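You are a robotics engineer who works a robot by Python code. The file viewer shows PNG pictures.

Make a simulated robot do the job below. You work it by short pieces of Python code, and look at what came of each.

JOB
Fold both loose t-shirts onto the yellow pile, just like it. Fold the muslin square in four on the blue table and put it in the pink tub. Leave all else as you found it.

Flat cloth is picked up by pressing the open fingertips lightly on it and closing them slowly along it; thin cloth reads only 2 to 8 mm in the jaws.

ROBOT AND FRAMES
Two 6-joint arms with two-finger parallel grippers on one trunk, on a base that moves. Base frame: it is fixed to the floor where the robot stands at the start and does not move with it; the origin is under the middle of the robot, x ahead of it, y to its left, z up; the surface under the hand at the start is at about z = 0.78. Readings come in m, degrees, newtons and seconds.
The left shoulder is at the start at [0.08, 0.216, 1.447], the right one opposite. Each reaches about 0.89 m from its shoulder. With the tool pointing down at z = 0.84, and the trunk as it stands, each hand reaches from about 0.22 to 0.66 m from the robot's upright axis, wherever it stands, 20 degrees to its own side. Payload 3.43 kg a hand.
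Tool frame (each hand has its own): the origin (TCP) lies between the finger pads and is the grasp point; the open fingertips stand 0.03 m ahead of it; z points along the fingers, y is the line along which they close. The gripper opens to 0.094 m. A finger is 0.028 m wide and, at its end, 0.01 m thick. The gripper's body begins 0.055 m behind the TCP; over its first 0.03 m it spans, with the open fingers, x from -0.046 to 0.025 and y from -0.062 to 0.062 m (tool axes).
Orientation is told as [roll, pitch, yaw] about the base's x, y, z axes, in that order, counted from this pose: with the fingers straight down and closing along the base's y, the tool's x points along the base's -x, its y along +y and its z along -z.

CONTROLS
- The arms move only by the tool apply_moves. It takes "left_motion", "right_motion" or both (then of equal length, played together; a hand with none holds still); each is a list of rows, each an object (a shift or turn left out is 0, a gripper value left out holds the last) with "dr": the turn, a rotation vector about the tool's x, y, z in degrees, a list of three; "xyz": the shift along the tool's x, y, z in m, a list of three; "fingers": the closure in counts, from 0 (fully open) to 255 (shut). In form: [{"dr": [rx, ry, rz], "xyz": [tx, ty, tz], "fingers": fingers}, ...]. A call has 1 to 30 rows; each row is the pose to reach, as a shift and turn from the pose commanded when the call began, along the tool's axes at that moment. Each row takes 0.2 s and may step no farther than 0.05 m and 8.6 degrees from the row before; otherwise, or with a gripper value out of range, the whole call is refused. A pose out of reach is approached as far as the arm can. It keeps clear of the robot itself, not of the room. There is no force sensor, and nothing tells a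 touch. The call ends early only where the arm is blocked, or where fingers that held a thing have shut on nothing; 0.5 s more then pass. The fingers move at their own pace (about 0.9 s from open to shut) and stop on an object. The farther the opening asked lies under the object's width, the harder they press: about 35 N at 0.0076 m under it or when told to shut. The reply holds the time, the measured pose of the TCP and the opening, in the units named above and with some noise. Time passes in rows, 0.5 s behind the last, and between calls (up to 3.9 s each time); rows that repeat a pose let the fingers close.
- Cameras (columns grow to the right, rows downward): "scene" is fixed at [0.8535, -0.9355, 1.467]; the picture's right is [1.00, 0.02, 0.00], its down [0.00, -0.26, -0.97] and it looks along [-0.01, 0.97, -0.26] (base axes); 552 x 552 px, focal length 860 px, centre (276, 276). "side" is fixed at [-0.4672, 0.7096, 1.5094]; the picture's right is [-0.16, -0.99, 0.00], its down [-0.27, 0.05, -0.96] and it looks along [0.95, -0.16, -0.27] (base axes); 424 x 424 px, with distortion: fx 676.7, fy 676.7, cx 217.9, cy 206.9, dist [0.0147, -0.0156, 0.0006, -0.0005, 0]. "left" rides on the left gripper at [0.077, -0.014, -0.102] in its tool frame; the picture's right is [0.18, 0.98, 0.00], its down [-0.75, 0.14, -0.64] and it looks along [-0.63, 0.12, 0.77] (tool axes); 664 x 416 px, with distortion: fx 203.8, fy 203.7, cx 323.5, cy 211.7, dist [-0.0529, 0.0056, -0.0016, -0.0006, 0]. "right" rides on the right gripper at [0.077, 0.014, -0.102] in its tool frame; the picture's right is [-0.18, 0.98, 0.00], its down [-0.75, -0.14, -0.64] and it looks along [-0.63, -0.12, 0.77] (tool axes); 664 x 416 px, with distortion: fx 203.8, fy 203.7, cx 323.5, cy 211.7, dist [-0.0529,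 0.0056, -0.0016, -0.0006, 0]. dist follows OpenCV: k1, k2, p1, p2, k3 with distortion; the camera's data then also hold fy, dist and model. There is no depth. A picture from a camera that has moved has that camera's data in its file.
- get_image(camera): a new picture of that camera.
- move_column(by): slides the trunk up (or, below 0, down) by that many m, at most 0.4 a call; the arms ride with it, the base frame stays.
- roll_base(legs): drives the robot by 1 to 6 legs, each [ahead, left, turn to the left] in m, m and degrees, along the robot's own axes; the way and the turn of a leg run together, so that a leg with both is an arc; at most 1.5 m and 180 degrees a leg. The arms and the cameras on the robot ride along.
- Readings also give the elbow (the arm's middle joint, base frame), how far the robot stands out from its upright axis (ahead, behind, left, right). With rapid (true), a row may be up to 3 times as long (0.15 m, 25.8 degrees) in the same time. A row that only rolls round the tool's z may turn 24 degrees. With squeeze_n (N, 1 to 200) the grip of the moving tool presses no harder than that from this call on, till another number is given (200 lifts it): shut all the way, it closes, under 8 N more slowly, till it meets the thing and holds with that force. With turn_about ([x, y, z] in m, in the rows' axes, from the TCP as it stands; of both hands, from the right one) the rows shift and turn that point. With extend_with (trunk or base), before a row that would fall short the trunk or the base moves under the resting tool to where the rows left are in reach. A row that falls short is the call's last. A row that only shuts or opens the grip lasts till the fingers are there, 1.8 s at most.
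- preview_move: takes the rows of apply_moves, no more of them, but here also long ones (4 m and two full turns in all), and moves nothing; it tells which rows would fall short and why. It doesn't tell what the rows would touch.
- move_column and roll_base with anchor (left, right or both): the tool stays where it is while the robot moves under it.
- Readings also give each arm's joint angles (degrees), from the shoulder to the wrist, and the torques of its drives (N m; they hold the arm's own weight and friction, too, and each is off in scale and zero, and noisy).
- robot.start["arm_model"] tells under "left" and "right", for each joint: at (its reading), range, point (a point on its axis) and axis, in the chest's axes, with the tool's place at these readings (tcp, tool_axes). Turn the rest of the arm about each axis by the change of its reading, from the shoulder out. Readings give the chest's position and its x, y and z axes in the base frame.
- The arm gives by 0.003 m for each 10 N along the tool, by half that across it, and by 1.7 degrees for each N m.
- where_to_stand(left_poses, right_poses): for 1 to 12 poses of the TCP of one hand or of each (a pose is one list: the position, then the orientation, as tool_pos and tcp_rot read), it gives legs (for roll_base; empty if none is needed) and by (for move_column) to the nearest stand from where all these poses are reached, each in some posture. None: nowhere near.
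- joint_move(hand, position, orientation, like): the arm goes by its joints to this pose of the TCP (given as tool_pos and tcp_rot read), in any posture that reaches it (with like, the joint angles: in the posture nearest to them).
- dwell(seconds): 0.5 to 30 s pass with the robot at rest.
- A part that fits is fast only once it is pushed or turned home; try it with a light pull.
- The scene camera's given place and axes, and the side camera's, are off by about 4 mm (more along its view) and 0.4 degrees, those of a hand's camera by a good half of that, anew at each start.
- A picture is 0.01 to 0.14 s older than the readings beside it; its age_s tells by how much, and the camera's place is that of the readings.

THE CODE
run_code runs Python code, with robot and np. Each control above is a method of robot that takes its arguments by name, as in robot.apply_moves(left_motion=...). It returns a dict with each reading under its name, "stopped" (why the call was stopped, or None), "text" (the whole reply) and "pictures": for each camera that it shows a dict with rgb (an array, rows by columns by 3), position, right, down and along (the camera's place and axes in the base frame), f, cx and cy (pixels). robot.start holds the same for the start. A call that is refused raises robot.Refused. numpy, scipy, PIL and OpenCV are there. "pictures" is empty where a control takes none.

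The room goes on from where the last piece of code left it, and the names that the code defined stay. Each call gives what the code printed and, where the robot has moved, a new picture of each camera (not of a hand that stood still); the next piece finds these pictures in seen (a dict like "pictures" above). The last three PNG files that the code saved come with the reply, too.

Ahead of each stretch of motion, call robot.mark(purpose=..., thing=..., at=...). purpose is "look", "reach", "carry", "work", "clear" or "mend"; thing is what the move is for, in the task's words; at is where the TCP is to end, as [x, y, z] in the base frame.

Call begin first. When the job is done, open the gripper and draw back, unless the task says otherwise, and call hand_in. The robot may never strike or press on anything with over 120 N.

Request:
begin()

```text
The code runs in /workdir/runs/start0.
clock: 0.0
left_tool_pos: [0.4894, 0.4082, 0.9993]
left_tcp_rot: [-0.1, 0.1, 0.1]
left_gripper_width: 0.094
left_joint angles: [25.2, 17.8, 0.0, 95.4, 0.0, -113.4, -25.1]
left_joint torques: [0.5, 13.99, -0.08, 5.61, 0.03, -0.13, -0.01]
left_elbow: [0.212, 0.278, 1.113]
right_tool_pos: [0.624, -0.0591, 1.0002]
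right_tcp_rot: [0.0, 0.0, 0.0]
right_gripper_width: 0.094
right_joint angles: [-16.1, 36.9, 0.0, 64.5, 0.0, -101.3, 16.1]
right_joint torques: [-0.57, 12.05, 0.02, 3.85, 0.01, 0.26, 0.01]
right_elbow: [0.317, -0.147, 1.179]
trunk travel left (down, up): [-0.778, 0.062]
robot x, y, heading: [-0.0008, -0.0016, 0.1]
stands out: [0.67, 0.33, 0.47, 0.3]
chest position: [0.0004, 0.0001, 1.4467]
chest axes: [[1.0, 0.0, -0.0003], [0.0, 1.0, -0.0001], [0.0003, 0.0001, 1.0]]
at 0 s; pictures: scene, right, left, side
```

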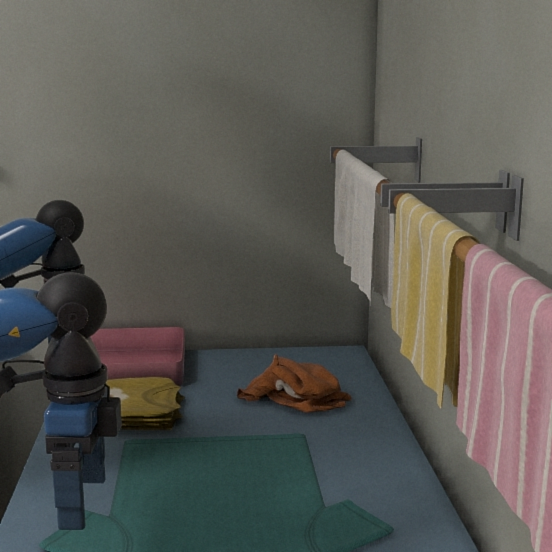

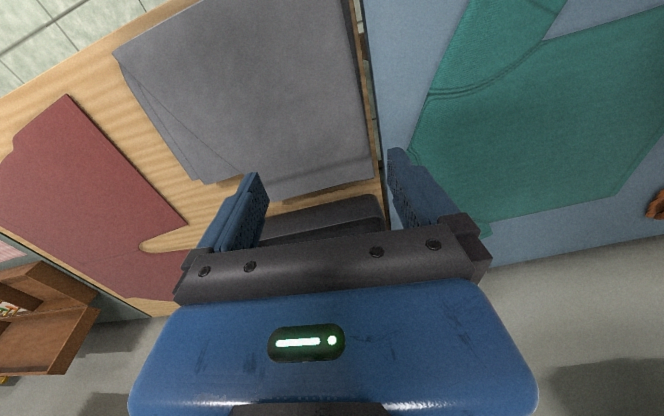

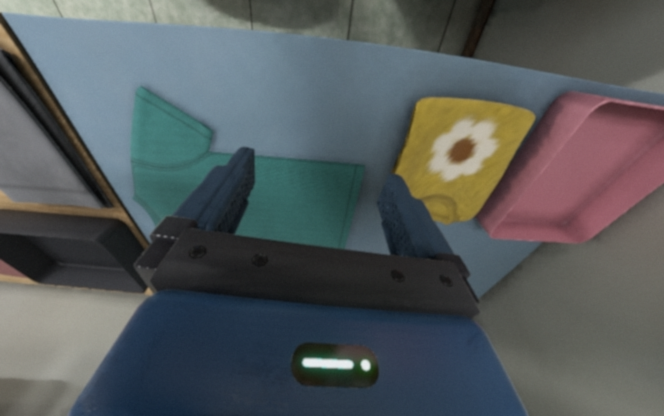

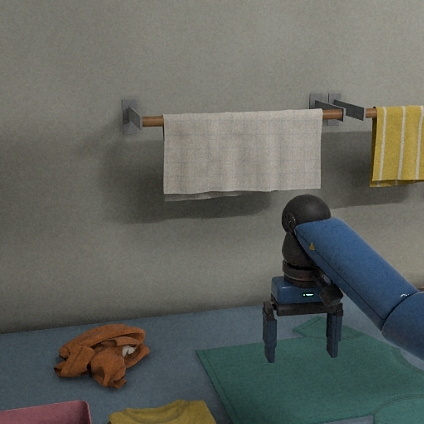

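```python
import cv2, json
from PIL import Image
S=robot.start
print(S.keys())
for k,v in S.items():
    if k not in('pictures','text'): print(k,v)
for c,p in S['pictures'].items():
    print(c,{k:(v if k!='rgb' else v.shape) for k,v in p.items()})
def up(p,name,s=2,box=None):
    im=p['rgb'] if isinstance(p,dict) else p
    if box: im=im[box[1]:box[3],box[0]:box[2]]
    Image.fromarray(cv2.resize(im,None,fx=s,fy=s,interpolation=cv2.INTER_CUBIC)).save(name)
up(S['pictures']['scene'],'a.png',2)
up(S['pictures']['side'],'b.png',3)
up(S['pictures']['left'],'c.png',2)
```

```text
dict_keys(['stopped', 'text', 'clock', 'left_tool_pos', 'left_tcp_rot', 'left_gripper_width', 'left_joint angles', 'left_joint torques', 'left_elbow', 'right_tool_pos', 'right_tcp_rot', 'right_gripper_width', 'right_joint angles', 'right_joint torques', 'right_elbow', 'trunk travel left (down, up)', 'robot x, y, heading', 'stands out', 'chest position', 'chest axes', 'pictures', 'arm_model'])
stopped None
clock 0.0
left_tool_pos [0.4894, 0.4082, 0.9993]
left_tcp_rot [-0.1, 0.1, 0.1]
left_gripper_width 0.094
left_joint angles [25.2, 17.8, 0.0, 95.4, 0.0, -113.4, -25.1]
left_joint torques [0.5, 13.99, -0.08, 5.61, 0.03, -0.13, -0.01]
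left_elbow [0.212, 0.278, 1.113]
right_tool_pos [0.624, -0.0591, 1.0002]
right_tcp_rot [0.0, 0.0, 0.0]
right_gripper_width 0.094
right_joint angles [-16.1, 36.9, 0.0, 64.5, 0.0, -101.3, 16.1]
right_joint torques [-0.57, 12.05, 0.02, 3.85, 0.01, 0.26, 0.01]
right_elbow [0.317, -0.147, 1.179]
trunk travel left (down, up) [-0.778, 0.062]
robot x, y, heading [-0.0008, -0.0016, 0.1]
stands out [0.67, 0.33, 0.47, 0.3]
chest position [0.0004, 0.0001, 1.4467]
chest axes [[1.0, 0.0, -0.0003], [0.0, 1.0, -0.0001], [0.0003, 0.0001, 1.0]]
arm_model {'left': {'at': [25.21, 17.84, 0.0, 95.43, 0.03, -113.39, -25.14], 'range': [[-107.0, 107.0], [-66.0, 124.0], [0.0, 0.0], [2.0, 147.0], [-164.0, 164.0], [-115.0, 115.0], [-172.0, 172.0]], 'point': [[0.0796, 0.2155, 0.1021], [0.0796, 0.2155, 0.0002], [0.1098, 0.2297, -0.1032], [0.2121, 0.2778, -0.3334], [0.3097, 0.3238, -0.3272], [0.4892, 0.4083, -0.2418], [0.4891, 0.4082, -0.3118]], 'axis': [[-0.0003, -0.0001, 1.0], [0.4259, -0.9048, 0.0], [0.0, 0.0, 0.0], [0.4259, -0.9048, 0.0], [-0.8311, -0.3912, -0.3953], [0.4257, -0.9049, 0.0006], [0.0015, 0.0013, 1.0]], 'slides': [False, False, False, False, False, False, False], 'tcp': [0.4889, 0.408, -0.4468], 'tool_axes': [[-1.0, -0.001, 0.0015], [-0.001, 1.0, -0.0013], [-0.0015, -0.0013, -1.0]]}, 'right': {'at': [-16.06, 36.86, 0.0, 64.54, -0.01, -101.34, 16.09], 'range': [[-107.0, 107.0], [-66.0, 124.0], [0.0, 0.0], [2.0, 147.0], [-164.0, 164.0], [-115.0, 115.0], [-172.0, 172.0]], 'point': [[0.0796, -0.2157, 0.1021], [0.0796, -0.2157, 0.0002], [0.1423, -0.1977, -0.0868], [0.317, -0.1474, -0.2675], [0.4198, -0.1178, -0.2837], [0.6232, -0.0593, -0.241], [0.6233, -0.0592, -0.311]], 'axis': [[0.0003, 0.0001, -1.0], [0.2766, -0.961, 0.0], [0.0, 0.0, 0.0], [0.2766, -0.961, 0.0], [0.942, 0.2712, 0.1978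], [0.2766, -0.961, 0.0001], [0.0012, 0.0002, -1.0]], 'slides': [False, False, False, False, False, False, False], 'tcp': [0.6235, -0.0592, -0.446], 'tool_axes': [[-1.0, 0.0005, -0.0012], [0.0005, 1.0, 0.0002], [0.0012, 0.0002, -1.0]]}}
scene {'position': array([ 0.8535, -0.9355,  1.467 ]), 'right': array([0.9999, 0.0154, 0.    ]), 'down': array([ 0.0039, -0.2552, -0.9669]), 'along': array([-0.0149,  0.9668, -0.2552]), 'f': 860.4, 'cx': 276.0, 'cy': 276.0, 'age_s': 0.029, 'rgb': (552, 552, 3)}
right {'position': array([ 0.5462, -0.0447,  1.1018]), 'right': array([0.185 , 0.9827, 0.0015]), 'down': array([ 0.7533, -0.1428,  0.642 ]), 'along': array([ 0.6312, -0.1176, -0.7667]), 'f': 203.8, 'cx': 323.5, 'cy': 211.7, 'fy': 203.7, 'dist': array([-0.0529,  0.0056, -0.0016, -0.0006,  0.    ]), 'model': 'radial', 'age_s': 0.02, 'rgb': (416, 664, 3)}
left {'position': array([0.4125, 0.3952, 1.1014]), 'right': array([-1.847e-01,  9.828e-01,  3.000e-04]), 'down': array([0.7551, 0.1416, 0.6401]), 'along': array([ 0.6291,  0.1185, -0.7682]), 'f': 203.8, 'cx': 323.5, 'cy': 211.7, 'fy': 203.7, 'dist': array([-0.0529,  0.0056, -0.0016, -0.0006,  0.    ]), 'model': 'radial', 'age_s': 0.042, 'rgb': (416, 664, 3)}
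side {'position': array([-0.4672,  0.7096,  1.5094]), 'right': array([-0.1647, -0.9863,  0.    ]), 'down': array([-0.2712,  0.0453, -0.9615]), 'along': array([ 0.9483, -0.1583, -0.2749]), 'f': 676.7, 'cx': 217.9, 'cy': 206.9, 'fy': 676.7, 'dist': array([ 0.0147, -0.0156,  0.0006, -0.0005,  0.    ]), 'model': 'radial', 'age_s': 0.046, 'rgb': (424, 424, 3)}
at 0 s; pictures: a.png, b.png, c.png
```

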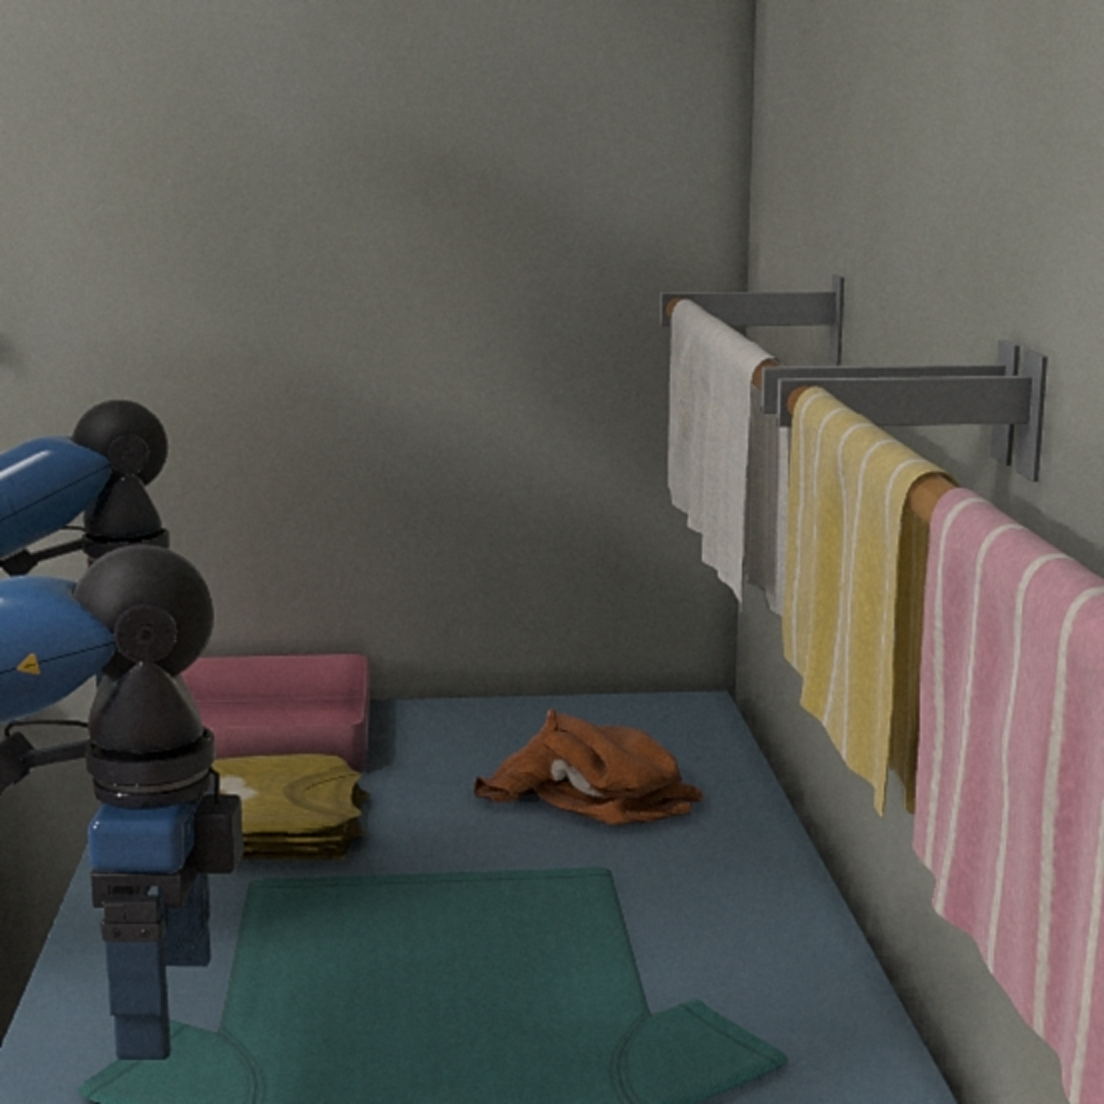

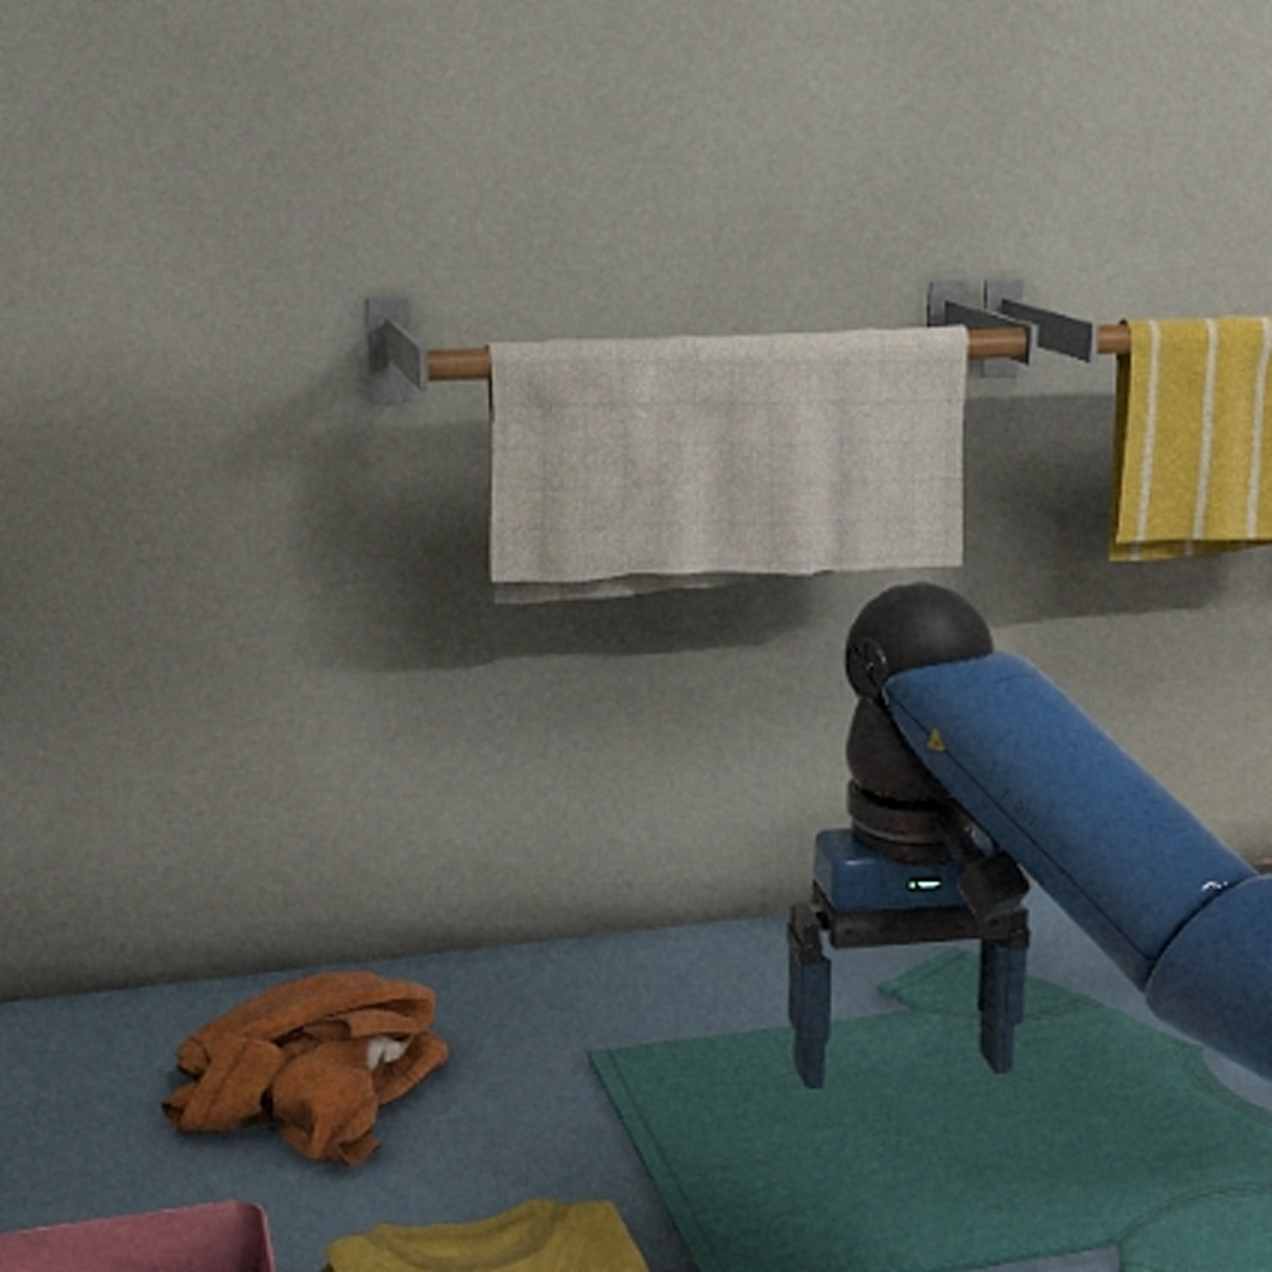

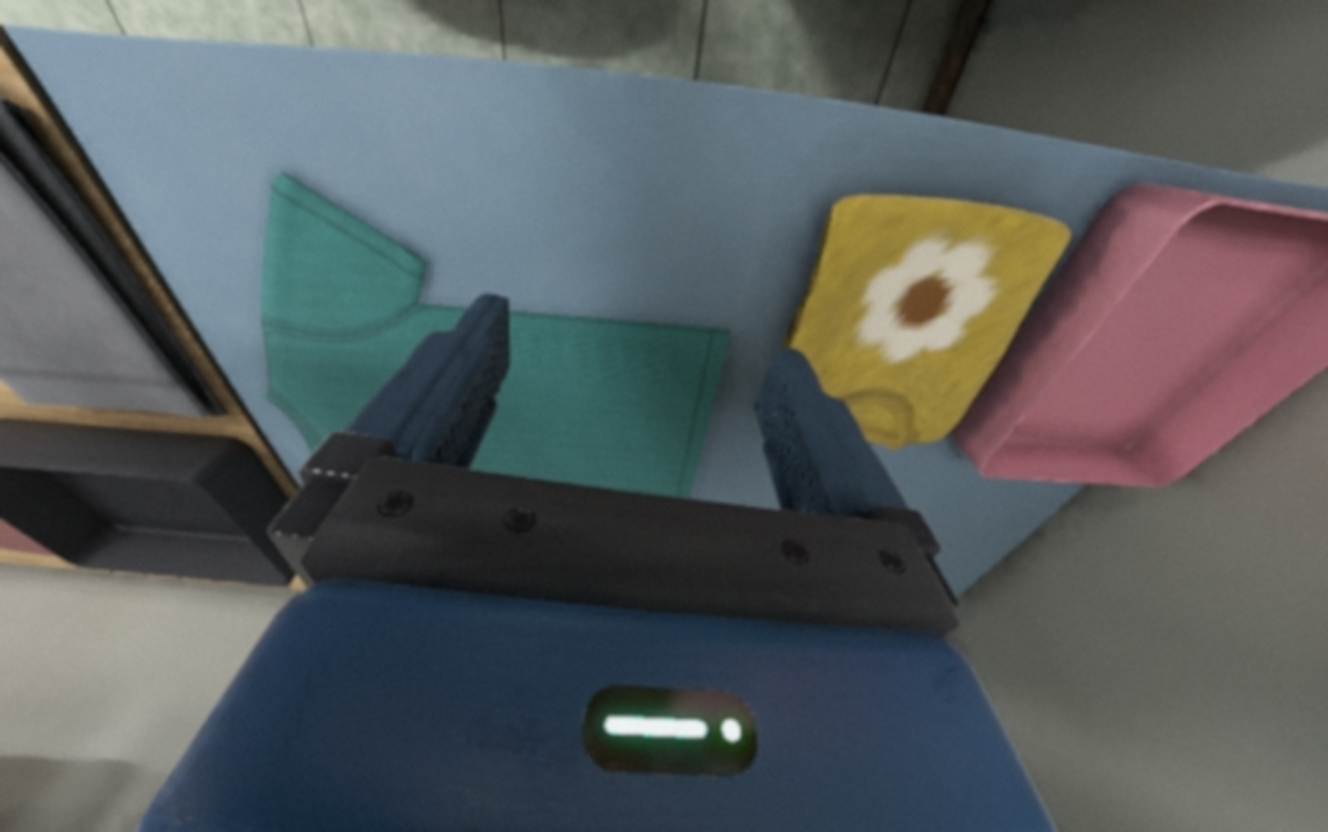

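```python
from scipy.spatial.transform import Rotation as Rot, Slerp
def K(p): return np.array([[p['f'],0,p['cx']],[0,p.get('fy',p['f']),p['cy']],[0,0,1.]])
def D(p): return np.array(p.get('dist',np.zeros(5)),float)
def Rc(p): return np.array([p['right'],p['down'],p['along']],float)
def proj(p,X):
    X=np.atleast_2d(np.array(X,float)); c=(X-p['position'])@Rc(p).T
    x=c[:,0]/c[:,2]; y=c[:,1]/c[:,2]; k1,k2,p1,p2,k3=D(p); r2=x*x+y*y
    f=1+k1*r2+k2*r2**2+k3*r2**3
    xd=x*f+2*p1*x*y+p2*(r2+2*x*x); yd=y*f+p1*(r2+2*y*y)+2*p2*x*y
    uv=np.stack([p['f']*xd+p['cx'],p.get('fy',p['f'])*yd+p['cy']],1)
    uv[(c[:,2]<=0.01)|(r2>6)]=-1e4
    return uv
def ray(p,uv):
    n=cv2.undistortPointsIter(np.array(uv,float).reshape(-1,1,2),K(p),D(p),None,None,(3,100,1e-10)).reshape(-1,2)
    d=np.c_[n,np.ones(len(n))]@Rc(p); return d/np.linalg.norm(d,axis=1)[:,None]
def onz(p,uv,z=0.78):
    d=ray(p,uv); t=(z-p['position'][2])/d[:,2]; return (p['position']+d*t[:,None]).round(4)
def onx(p,uv,x):
    d=ray(p,uv); t=(x-p['position'][0])/d[:,0]; return (p['position']+d*t[:,None]).round(4)
def tri(*obs):
    A=np.zeros((3,3));b=np.zeros(3);L=[]
    for p,uv in obs:
        d=ray(p,uv)[0];M=np.eye(3)-np.outer(d,d);A+=M;b+=M@p['position'];L.append((M,p['position']))
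    X=np.linalg.solve(A,b); return X.round(4),[round(float(np.linalg.norm(M@(X-o))),4) for M,o in L]
def ortho(p,z=0.78,xr=(0.3,1.3),yr=(-0.3,1.3),res=0.00125,grid=0.1,gain=1.0):
    # up = +x, left = +y
    xs=np.arange(xr[1],xr[0],-res); ys=np.arange(yr[1],yr[0],-res)
    Y,X=np.meshgrid(ys,xs); P=np.stack([X.ravel(),Y.ravel(),np.full(X.size,z)],1)
    uv=proj(p,P).astype(np.float32)
    im=cv2.remap(p['rgb'],uv[:,0].reshape(X.shape),uv[:,1].reshape(X.shape),cv2.INTER_CUBIC)
    im=np.clip(im*gain,0,255).astype(np.uint8)
    if grid:
        o=im.copy()
        for x in np.arange(np.ceil(xr[0]/grid-1e-6)*grid,xr[1]+1e-6,grid):
            r=int(round((xr[1]-x)/res)); cv2.line(o,(0,r),(im.shape[1],r),(255,255,255),1); cv2.putText(im,'%.2f'%x,(2,r-2),0,0.4,(255,255,0),1);cv2.putText(o,'%.2f'%x,(2,r-2),0,0.4,(255,255,0),1)
        for y in np.arange(np.ceil(yr[0]/grid-1e-6)*grid,yr[1]+1e-6,grid):
            c=int(round((yr[1]-y)/res)); cv2.line(o,(c,0),(c,im.shape[0]),(255,255,255),1); cv2.putText(im,'%.2f'%y,(c+2,12),0,0.4,(255,255,0),1);cv2.putText(o,'%.2f'%y,(c+2,12),0,0.4,(255,255,0),1)
        im=cv2.addWeighted(im,0.75,o,0.25,0)
    return im
def sv(im,n): Image.fromarray(im).save(n)
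P0=S['pictures']
sv(ortho(P0['scene'],gain=1.5),'a.png'); sv(ortho(P0['left']),'b.png'); sv(ortho(P0['right'],yr=(-1.0,0.6)),'c.png')
```

```text
at 0 s; pictures: a.png, b.png, c.png
```

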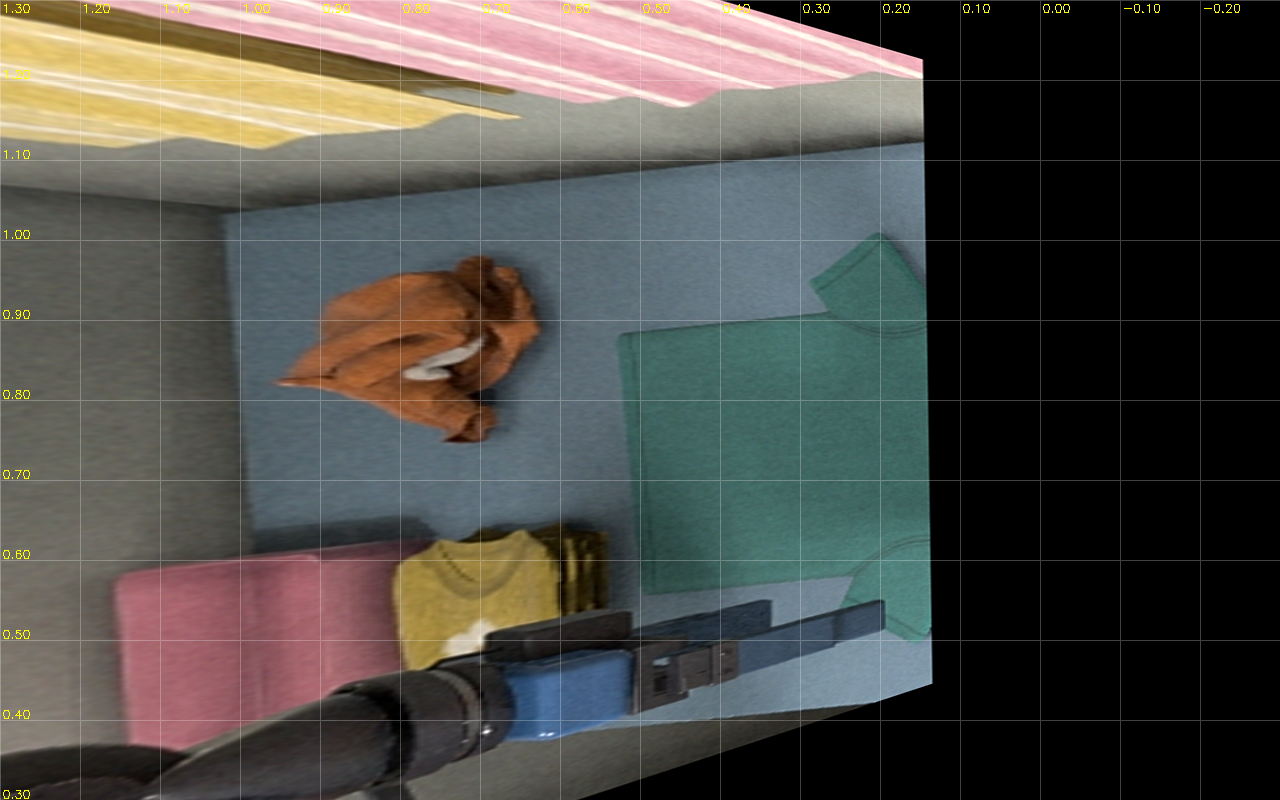

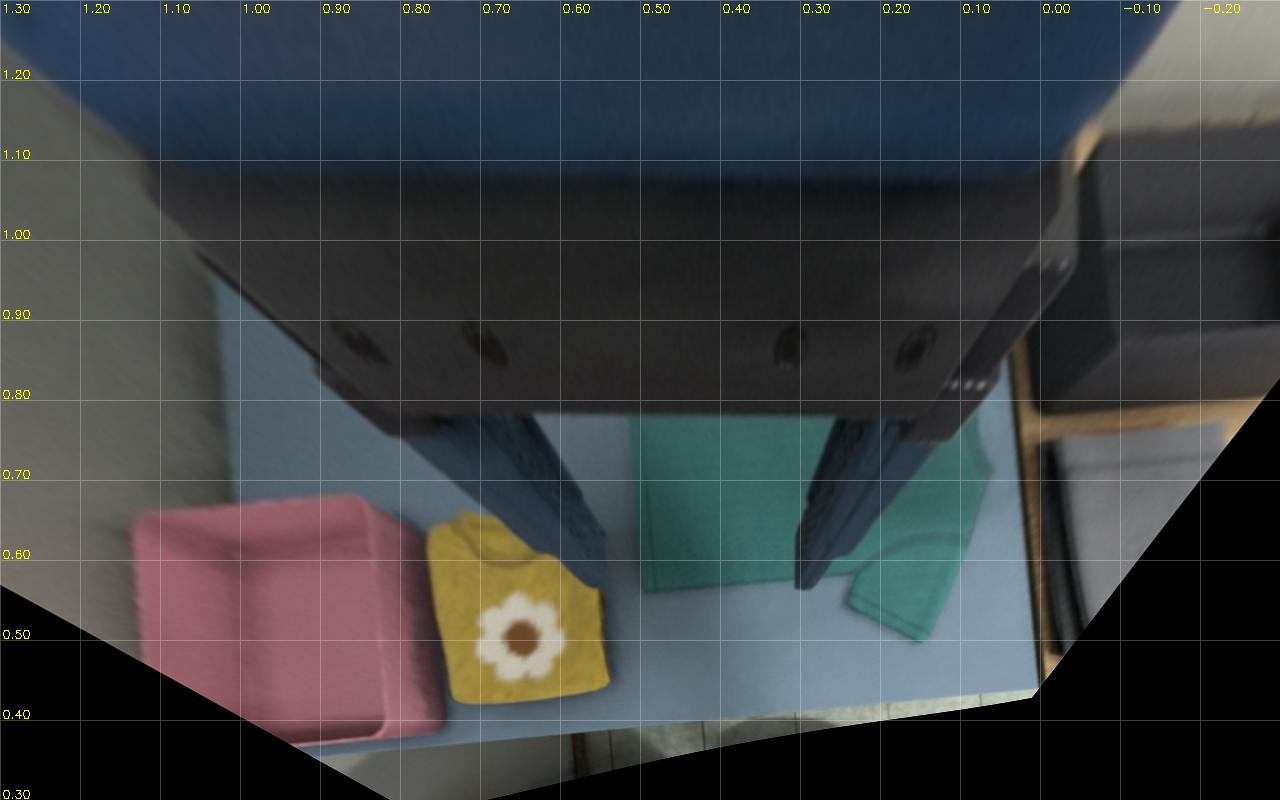

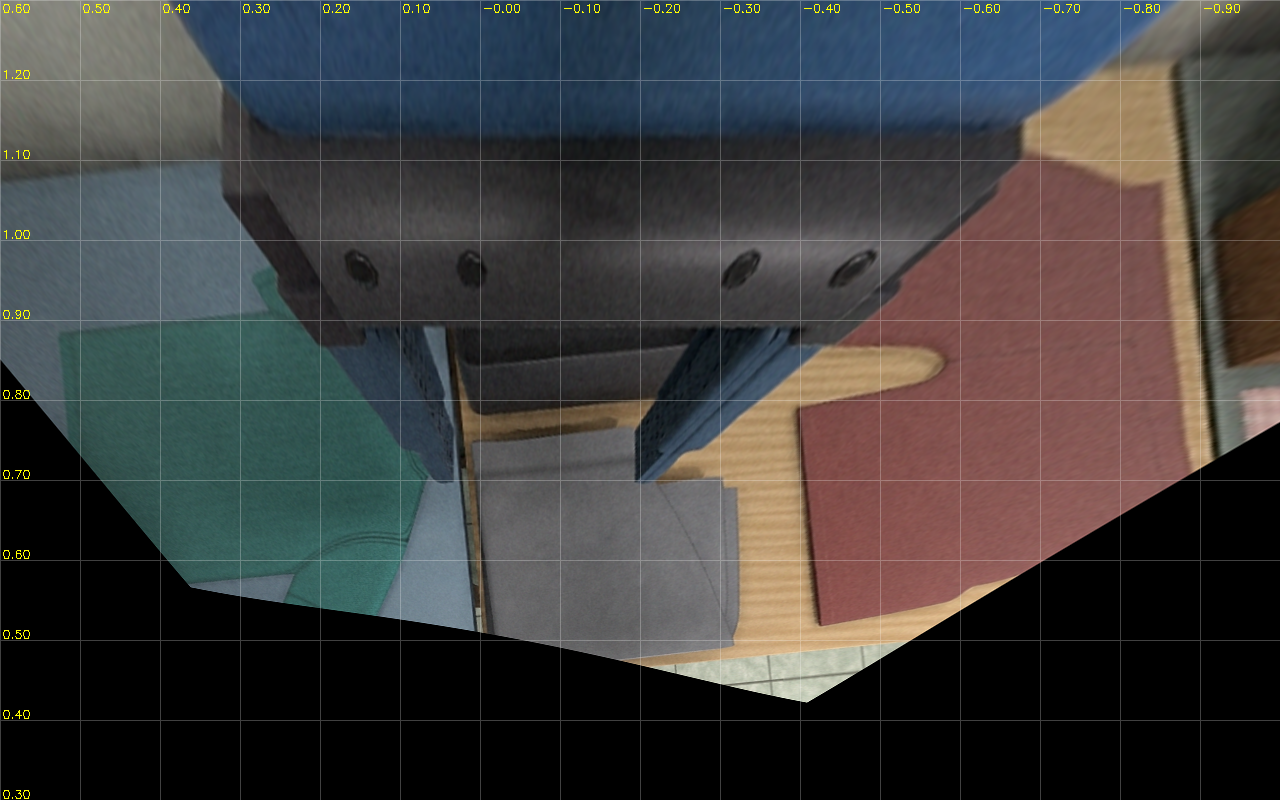

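```python
sc,sd,L,R=P0['scene'],P0['side'],P0['left'],P0['right']
print('green hem far',tri((sc,[305,434.5]),(sd,[196.3,350.3])), onz(sc,[305,434.5]),onz(sd,[196.3,350.3]))
print('green hem near',tri((sc,[125,441]),(L,[365,165])), onz(sc,[125,441]),onz(L,[365,165]))
print('sleeve far tip',tri((sc,[394,530]),(sd,[319,316.7])))
print('sleeve far low',tri((sc,[348,500]),(sd,[292.3,330])))
print('muslin top left',tri((sc,[340,150]),(sd,[163,114.5])))
print('muslin top right',tri((sc,[383,180]),(sd,[321.5,108.5])))
print('muslin bot right',tri((sc,[370,300]),(sd,[320.5,188])))
print('muslin bot left',tri((sc,[334,244]),(sd,[164,194])))
print('pile far-left',tri((sc,[166,378]),(sd,[109,414])))
print('pile far-right',tri((sc,[171,410]),(sd,[203,400.5])))
print('tub far right',tri((sc,[183,353]),(sd,[87,401])),tri((L,[491,238]),(sd,[87,401])))
up(sc,'a.png',6,(80,310,260,450)); up(L,'b.png',6,(380,80,580,250)); up(sc,'c.png',8,(225,340,365,425))
for x in (0.75,0.85,0.95,1.0,1.05):
    print(x,robot.where_to_stand(left_poses=[[x,0.5,0.81,0,0,0]],right_poses=[[x+0.03,0.2,0.81,0,0,0]])['text'])
```

```text
green hem far (array([0.8868, 0.5303, 0.7815]), [0.0048, 0.0048]) [[0.8844 0.5236 0.78  ]] [[0.899  0.5308 0.78  ]]
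green hem near (array([0.5582, 0.4955, 0.7789]), [0.0014, 0.0014]) [[0.5578 0.4914 0.78  ]] [[0.5591 0.496  0.78  ]]
sleeve far tip (array([1.0129, 0.2056, 0.7806]), [0.004, 0.004])
sleeve far low (array([0.9505, 0.2914, 0.7814]), [0.0042, 0.0042])
muslin top left (array([0.9437, 0.5895, 1.3005]), [0.0059, 0.0059])
muslin top right (array([0.9822, 0.2329, 1.3002]), [0.0058, 0.0058])
muslin bot right (array([0.9686, 0.2324, 1.1255]), [0.0013, 0.0013])
muslin bot left (array([0.9368, 0.5912, 1.1305]), [0.0061, 0.0061])
pile far-left (array([0.6051, 0.7234, 0.8176]), [0.0076, 0.0076])
pile far-right (array([0.635 , 0.553 , 0.8153]), [0.0013, 0.0013])
tub far right (array([0.6297, 0.7658, 0.8458]), [0.0045, 0.0045]) (array([0.6288, 0.7646, 0.8428]), [0.0012, 0.0012])
0.75 legs: [[0.15, 0.075, 0.0], [0.0, 0.0, 15.0]]
by: -0.3
0.85 legs: None
by: None
0.95 legs: None
by: None
1.0 legs: None
by: None
1.05 legs: None
by: None
at 0 s; pictures: scene, side, a.png, b.png, c.png
```

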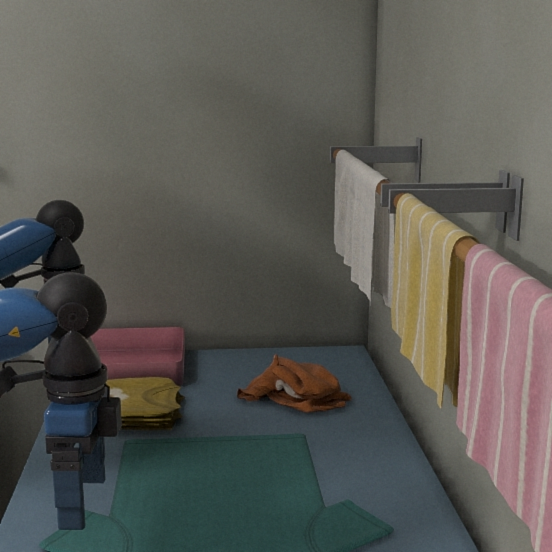

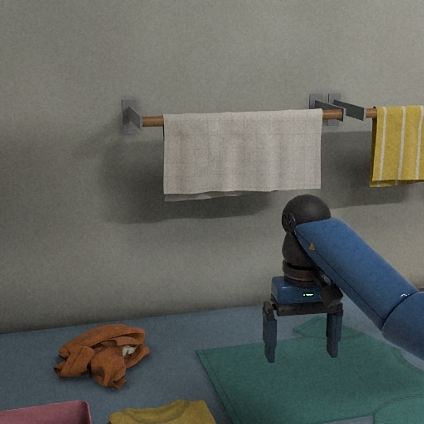

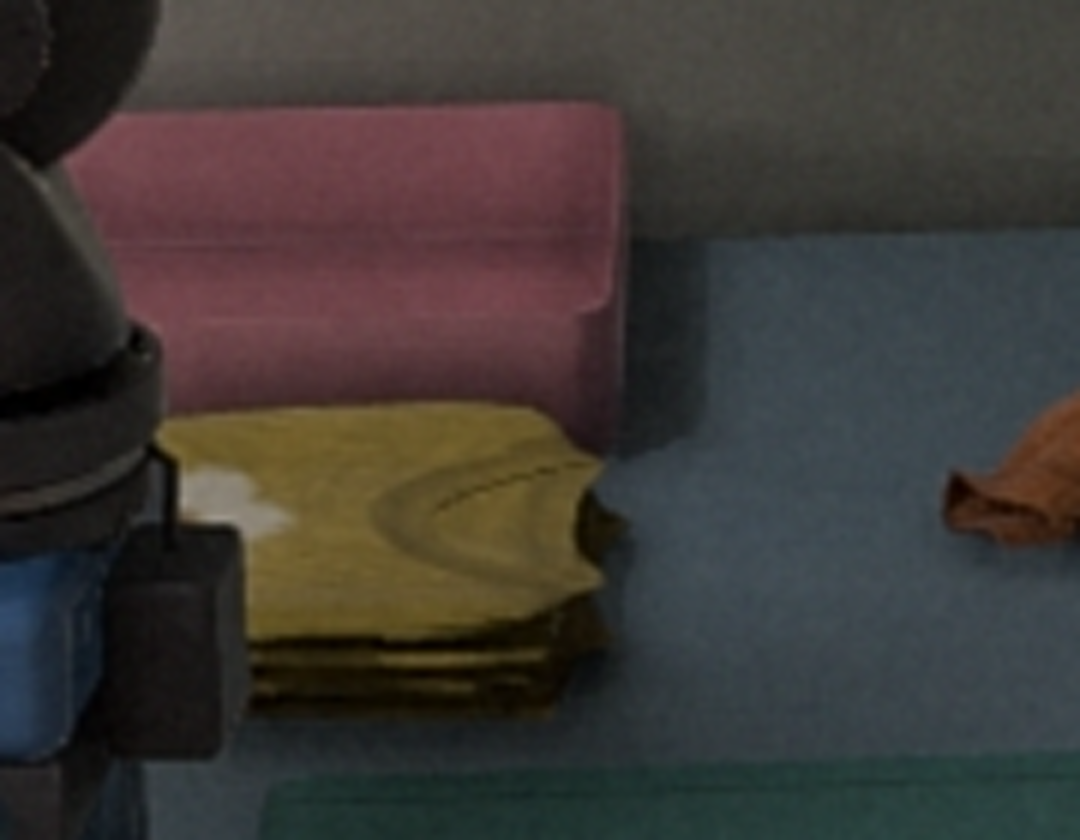

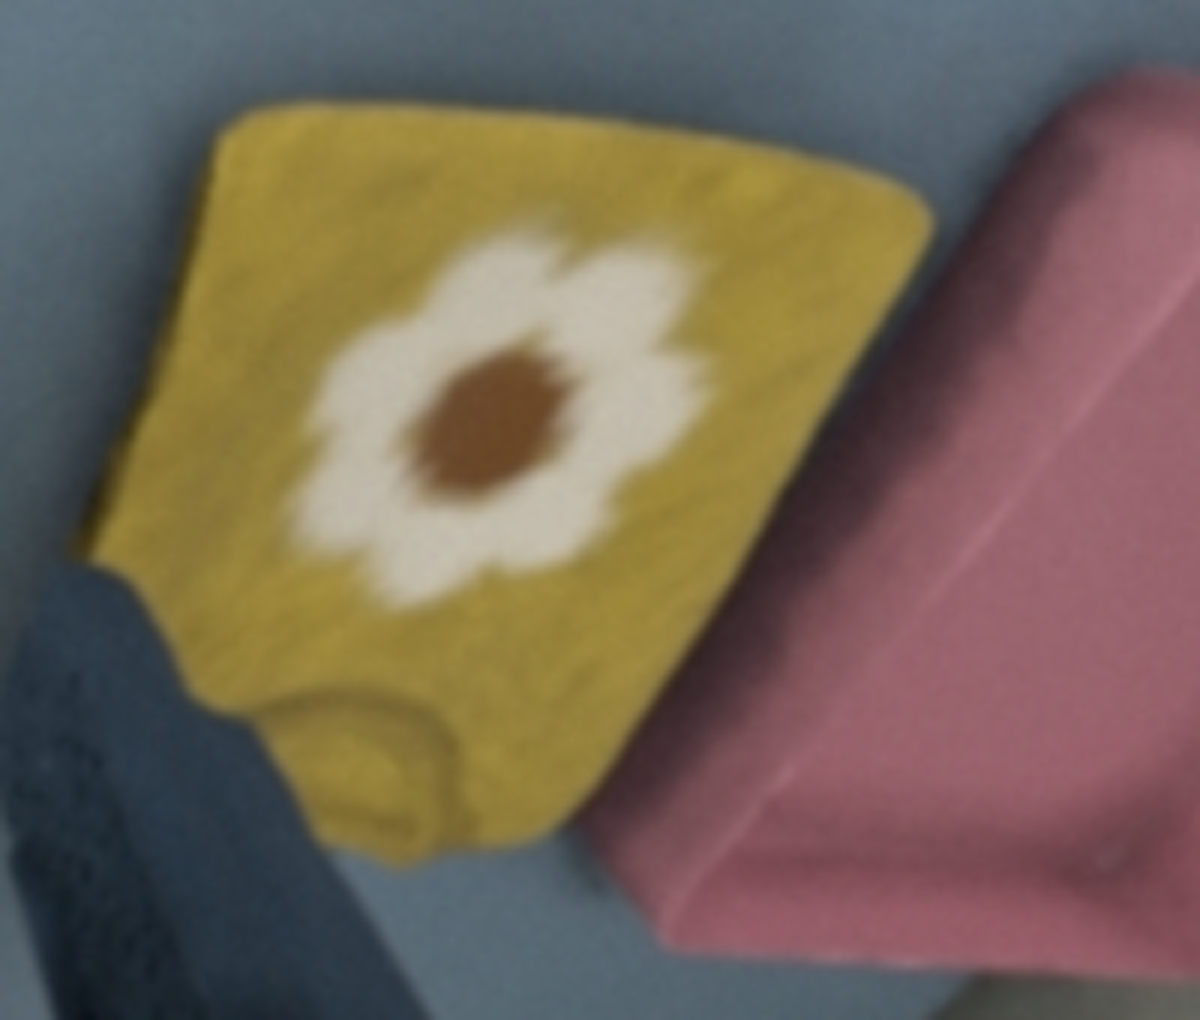

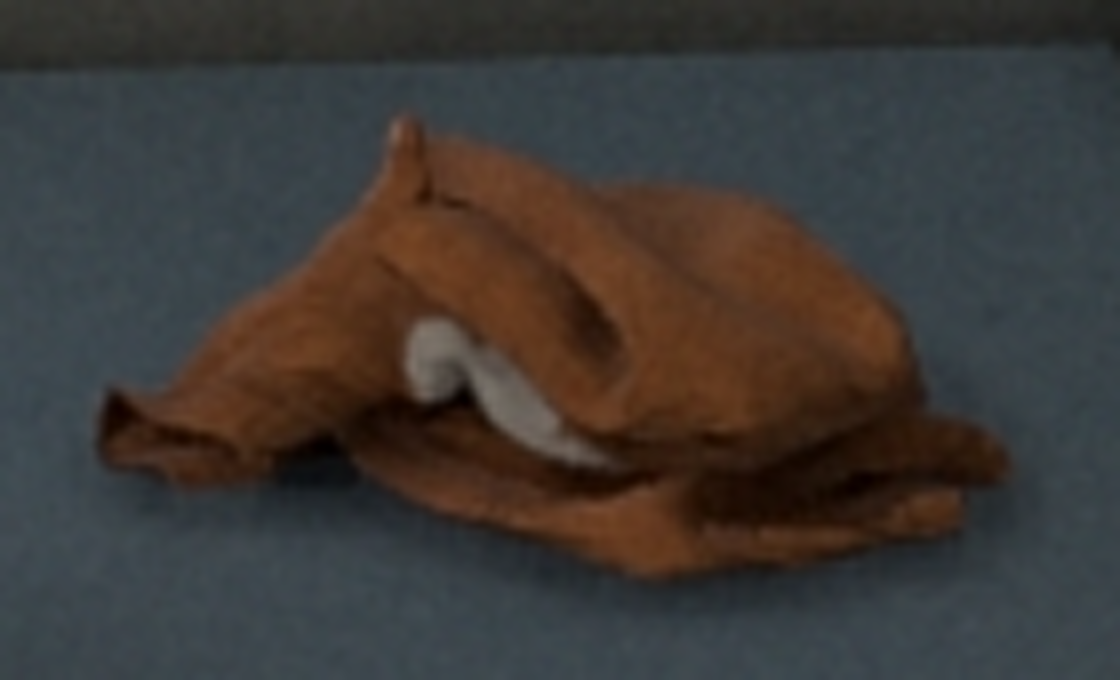

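```python
sv(ortho(L,z=0.816,xr=(0.33,0.73),yr=(0.48,0.88),res=0.0005,grid=0.05),'a.png')
sv(ortho(sc,z=0.816,xr=(0.33,0.73),yr=(0.48,0.88),res=0.0005,grid=0.05,gain=1.6),'b.png')
for x in (0.7,0.75,0.8,0.85,0.9,0.95,1.0):
    r=robot.where_to_stand(left_poses=[[x,0.216,0.81,0,0,0]]); print('L',x,r['text'].replace('\n',' '))
for x in (0.85,0.9,0.95,1.0,1.05,1.1):
    r=robot.where_to_stand(left_poses=[[x,0.216,0.81,0,-45,0]]); print('L tilt',x,r['text'].replace('\n',' '))
for y in (0.9,1.1,1.3):
    r=robot.where_to_stand(right_poses=[[-0.3,-y,0.81,0,0,-90]]); print('free',y,r['text'].replace('\n',' '))
```

```text
L 0.7 legs: [[0.15, 0.0, 0.0]] by: -0.2
L 0.75 legs: [[0.225, -0.075, 0.0]] by: -0.2
L 0.8 legs: [[0.225, -0.075, 0.0]] by: -0.2
L 0.85 legs: [[0.225, -0.075, 0.0], [0.0, 0.0, -15.0]] by: -0.2
L 0.9 legs: [[0.225, -0.075, 0.0], [0.0, 0.0, -30.0]] by: -0.2
L 0.95 legs: [[0.225, -0.075, 0.0], [0.0, 0.0, -15.0]] by: -0.3
L 1.0 legs: [[0.225, -0.075, 0.0], [0.0, 0.0, -30.0]] by: -0.3
L tilt 0.85 legs: [[0.15, 0.0, 0.0]] by: -0.3
L tilt 0.9 legs: [[0.225, -0.075, 0.0]] by: -0.2
L tilt 0.95 legs: [[0.225, -0.075, 0.0]] by: -0.3
L tilt 1.0 legs: [[0.225, -0.075, 0.0], [0.0, 0.0, -15.0]] by: -0.3
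L tilt 1.05 legs: [[0.225, -0.075, 0.0], [0.0, 0.0, -30.0]] by: -0.4
L tilt 1.1 legs: [[0.225, -0.075, 0.0], [0.0, 0.0, -30.0]] by: -0.5
free 0.9 legs: [[-0.3, -0.3, 0.0]] by: -0.1
free 1.1 legs: [[-0.375, -0.45, 0.0]] by: -0.1
free 1.3 legs: [[-0.3, -0.6, 0.0]] by: -0.2
at 0 s; pictures: scene, side, a.png, b.png
```

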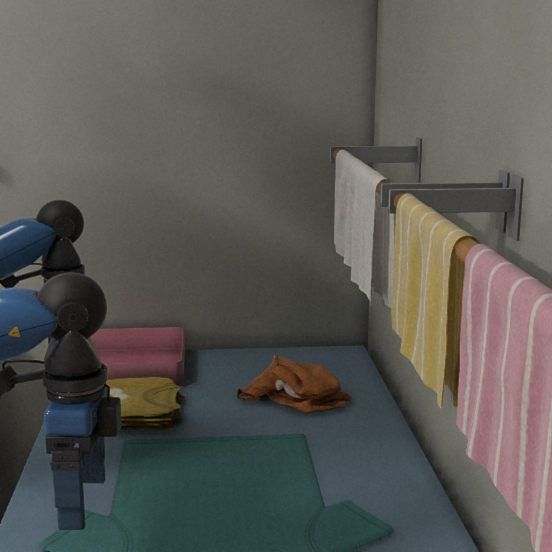

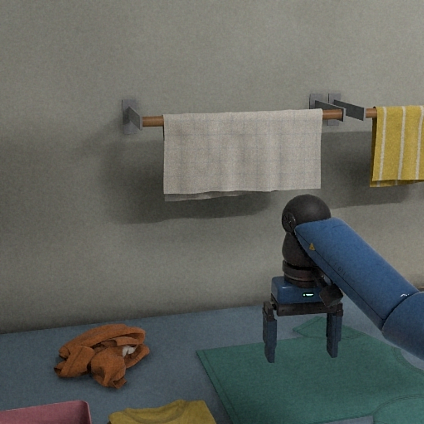

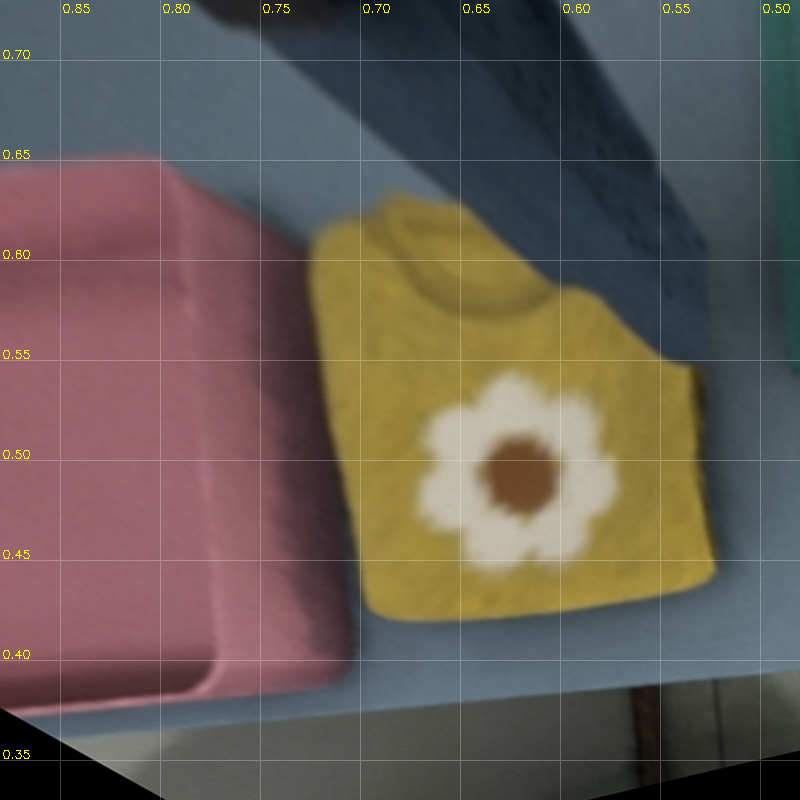

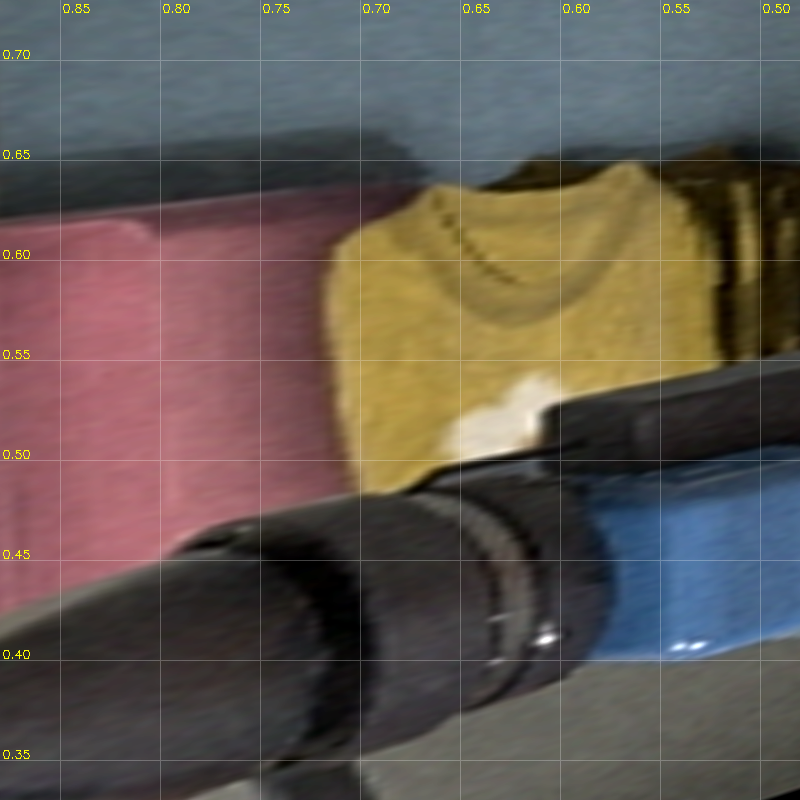

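```python
for y in (0.4,0.6,0.8):
  for x in (0.7,0.8,0.9,0.95):
    r=robot.where_to_stand(left_poses=[[x,y,0.81,0,0,0]]); print('L',x,y,r['text'].replace('\n',' '))
for y in (0.2,0.4,0.6):
  for x in (0.7,0.8,0.9,0.95):
    r=robot.where_to_stand(right_poses=[[x,y,0.81,0,0,0]]); print('R',x,y,r['text'].replace('\n',' '))
up(L,'a.png',4,(150,0,560,110)); up(R,'b.png',3,(0,0,450,220))
```

```text
L 0.7 0.4 legs: [[0.15, 0.075, 0.0]] by: -0.2
L 0.8 0.4 legs: [[0.15, 0.15, 0.0], [0.0, 0.0, -30.0]] by: -0.2
L 0.9 0.4 legs: [[0.15, 0.15, 0.0], [0.0, 0.0, -30.0]] by: -0.3
L 0.95 0.4 legs: [[0.15, 0.15, 0.0], [0.0, 0.0, -30.0]] by: -0.3
L 0.7 0.6 legs: [[0.15, 0.15, 0.0], [0.0, 0.0, -15.0]] by: -0.2
L 0.8 0.6 legs: [[0.15, 0.15, 0.0], [0.0, 0.0, -30.0]] by: -0.2
L 0.9 0.6 legs: [[0.15, 0.15, 0.0], [0.0, 0.0, -30.0]] by: -0.4
L 0.95 0.6 legs: None by: None
L 0.7 0.8 legs: [[0.15, 0.15, 0.0], [0.0, 0.0, -15.0]] by: -0.3
L 0.8 0.8 legs: None by: None
L 0.9 0.8 legs: None by: None
L 0.95 0.8 legs: None by: None
R 0.7 0.2 legs: [[0.15, 0.15, 0.0], [0.0, 0.0, 15.0]] by: -0.2
R 0.8 0.2 legs: [[0.15, 0.15, 0.0], [0.0, 0.0, 30.0]] by: -0.2
R 0.9 0.2 legs: [[0.225, -0.075, 0.0], [0.0, 0.0, 90.0]] by: -0.2
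R 0.95 0.2 legs: [[0.15, 0.075, 0.0], [0.0, 0.0, 60.0]] by: -0.3
R 0.7 0.4 legs: [[0.15, 0.15, 0.0], [0.0, 0.0, 60.0]] by: -0.1
R 0.8 0.4 legs: [[0.15, 0.15, 0.0], [0.0, 0.0, 60.0]] by: -0.2
R 0.9 0.4 legs: [[0.15, 0.15, 0.0], [0.0, 0.0, 60.0]] by: -0.3
R 0.95 0.4 legs: None by: None
R 0.7 0.6 legs: [[0.15, 0.15, 0.0], [0.0, 0.0, 90.0]] by: -0.2
R 0.8 0.6 legs: [[0.15, 0.15, 0.0], [0.0, 0.0, 90.0]] by: -0.2
R 0.9 0.6 legs: None by: None
R 0.95 0.6 legs: None by: None
at 0 s; pictures: scene, side, a.png, b.png
```

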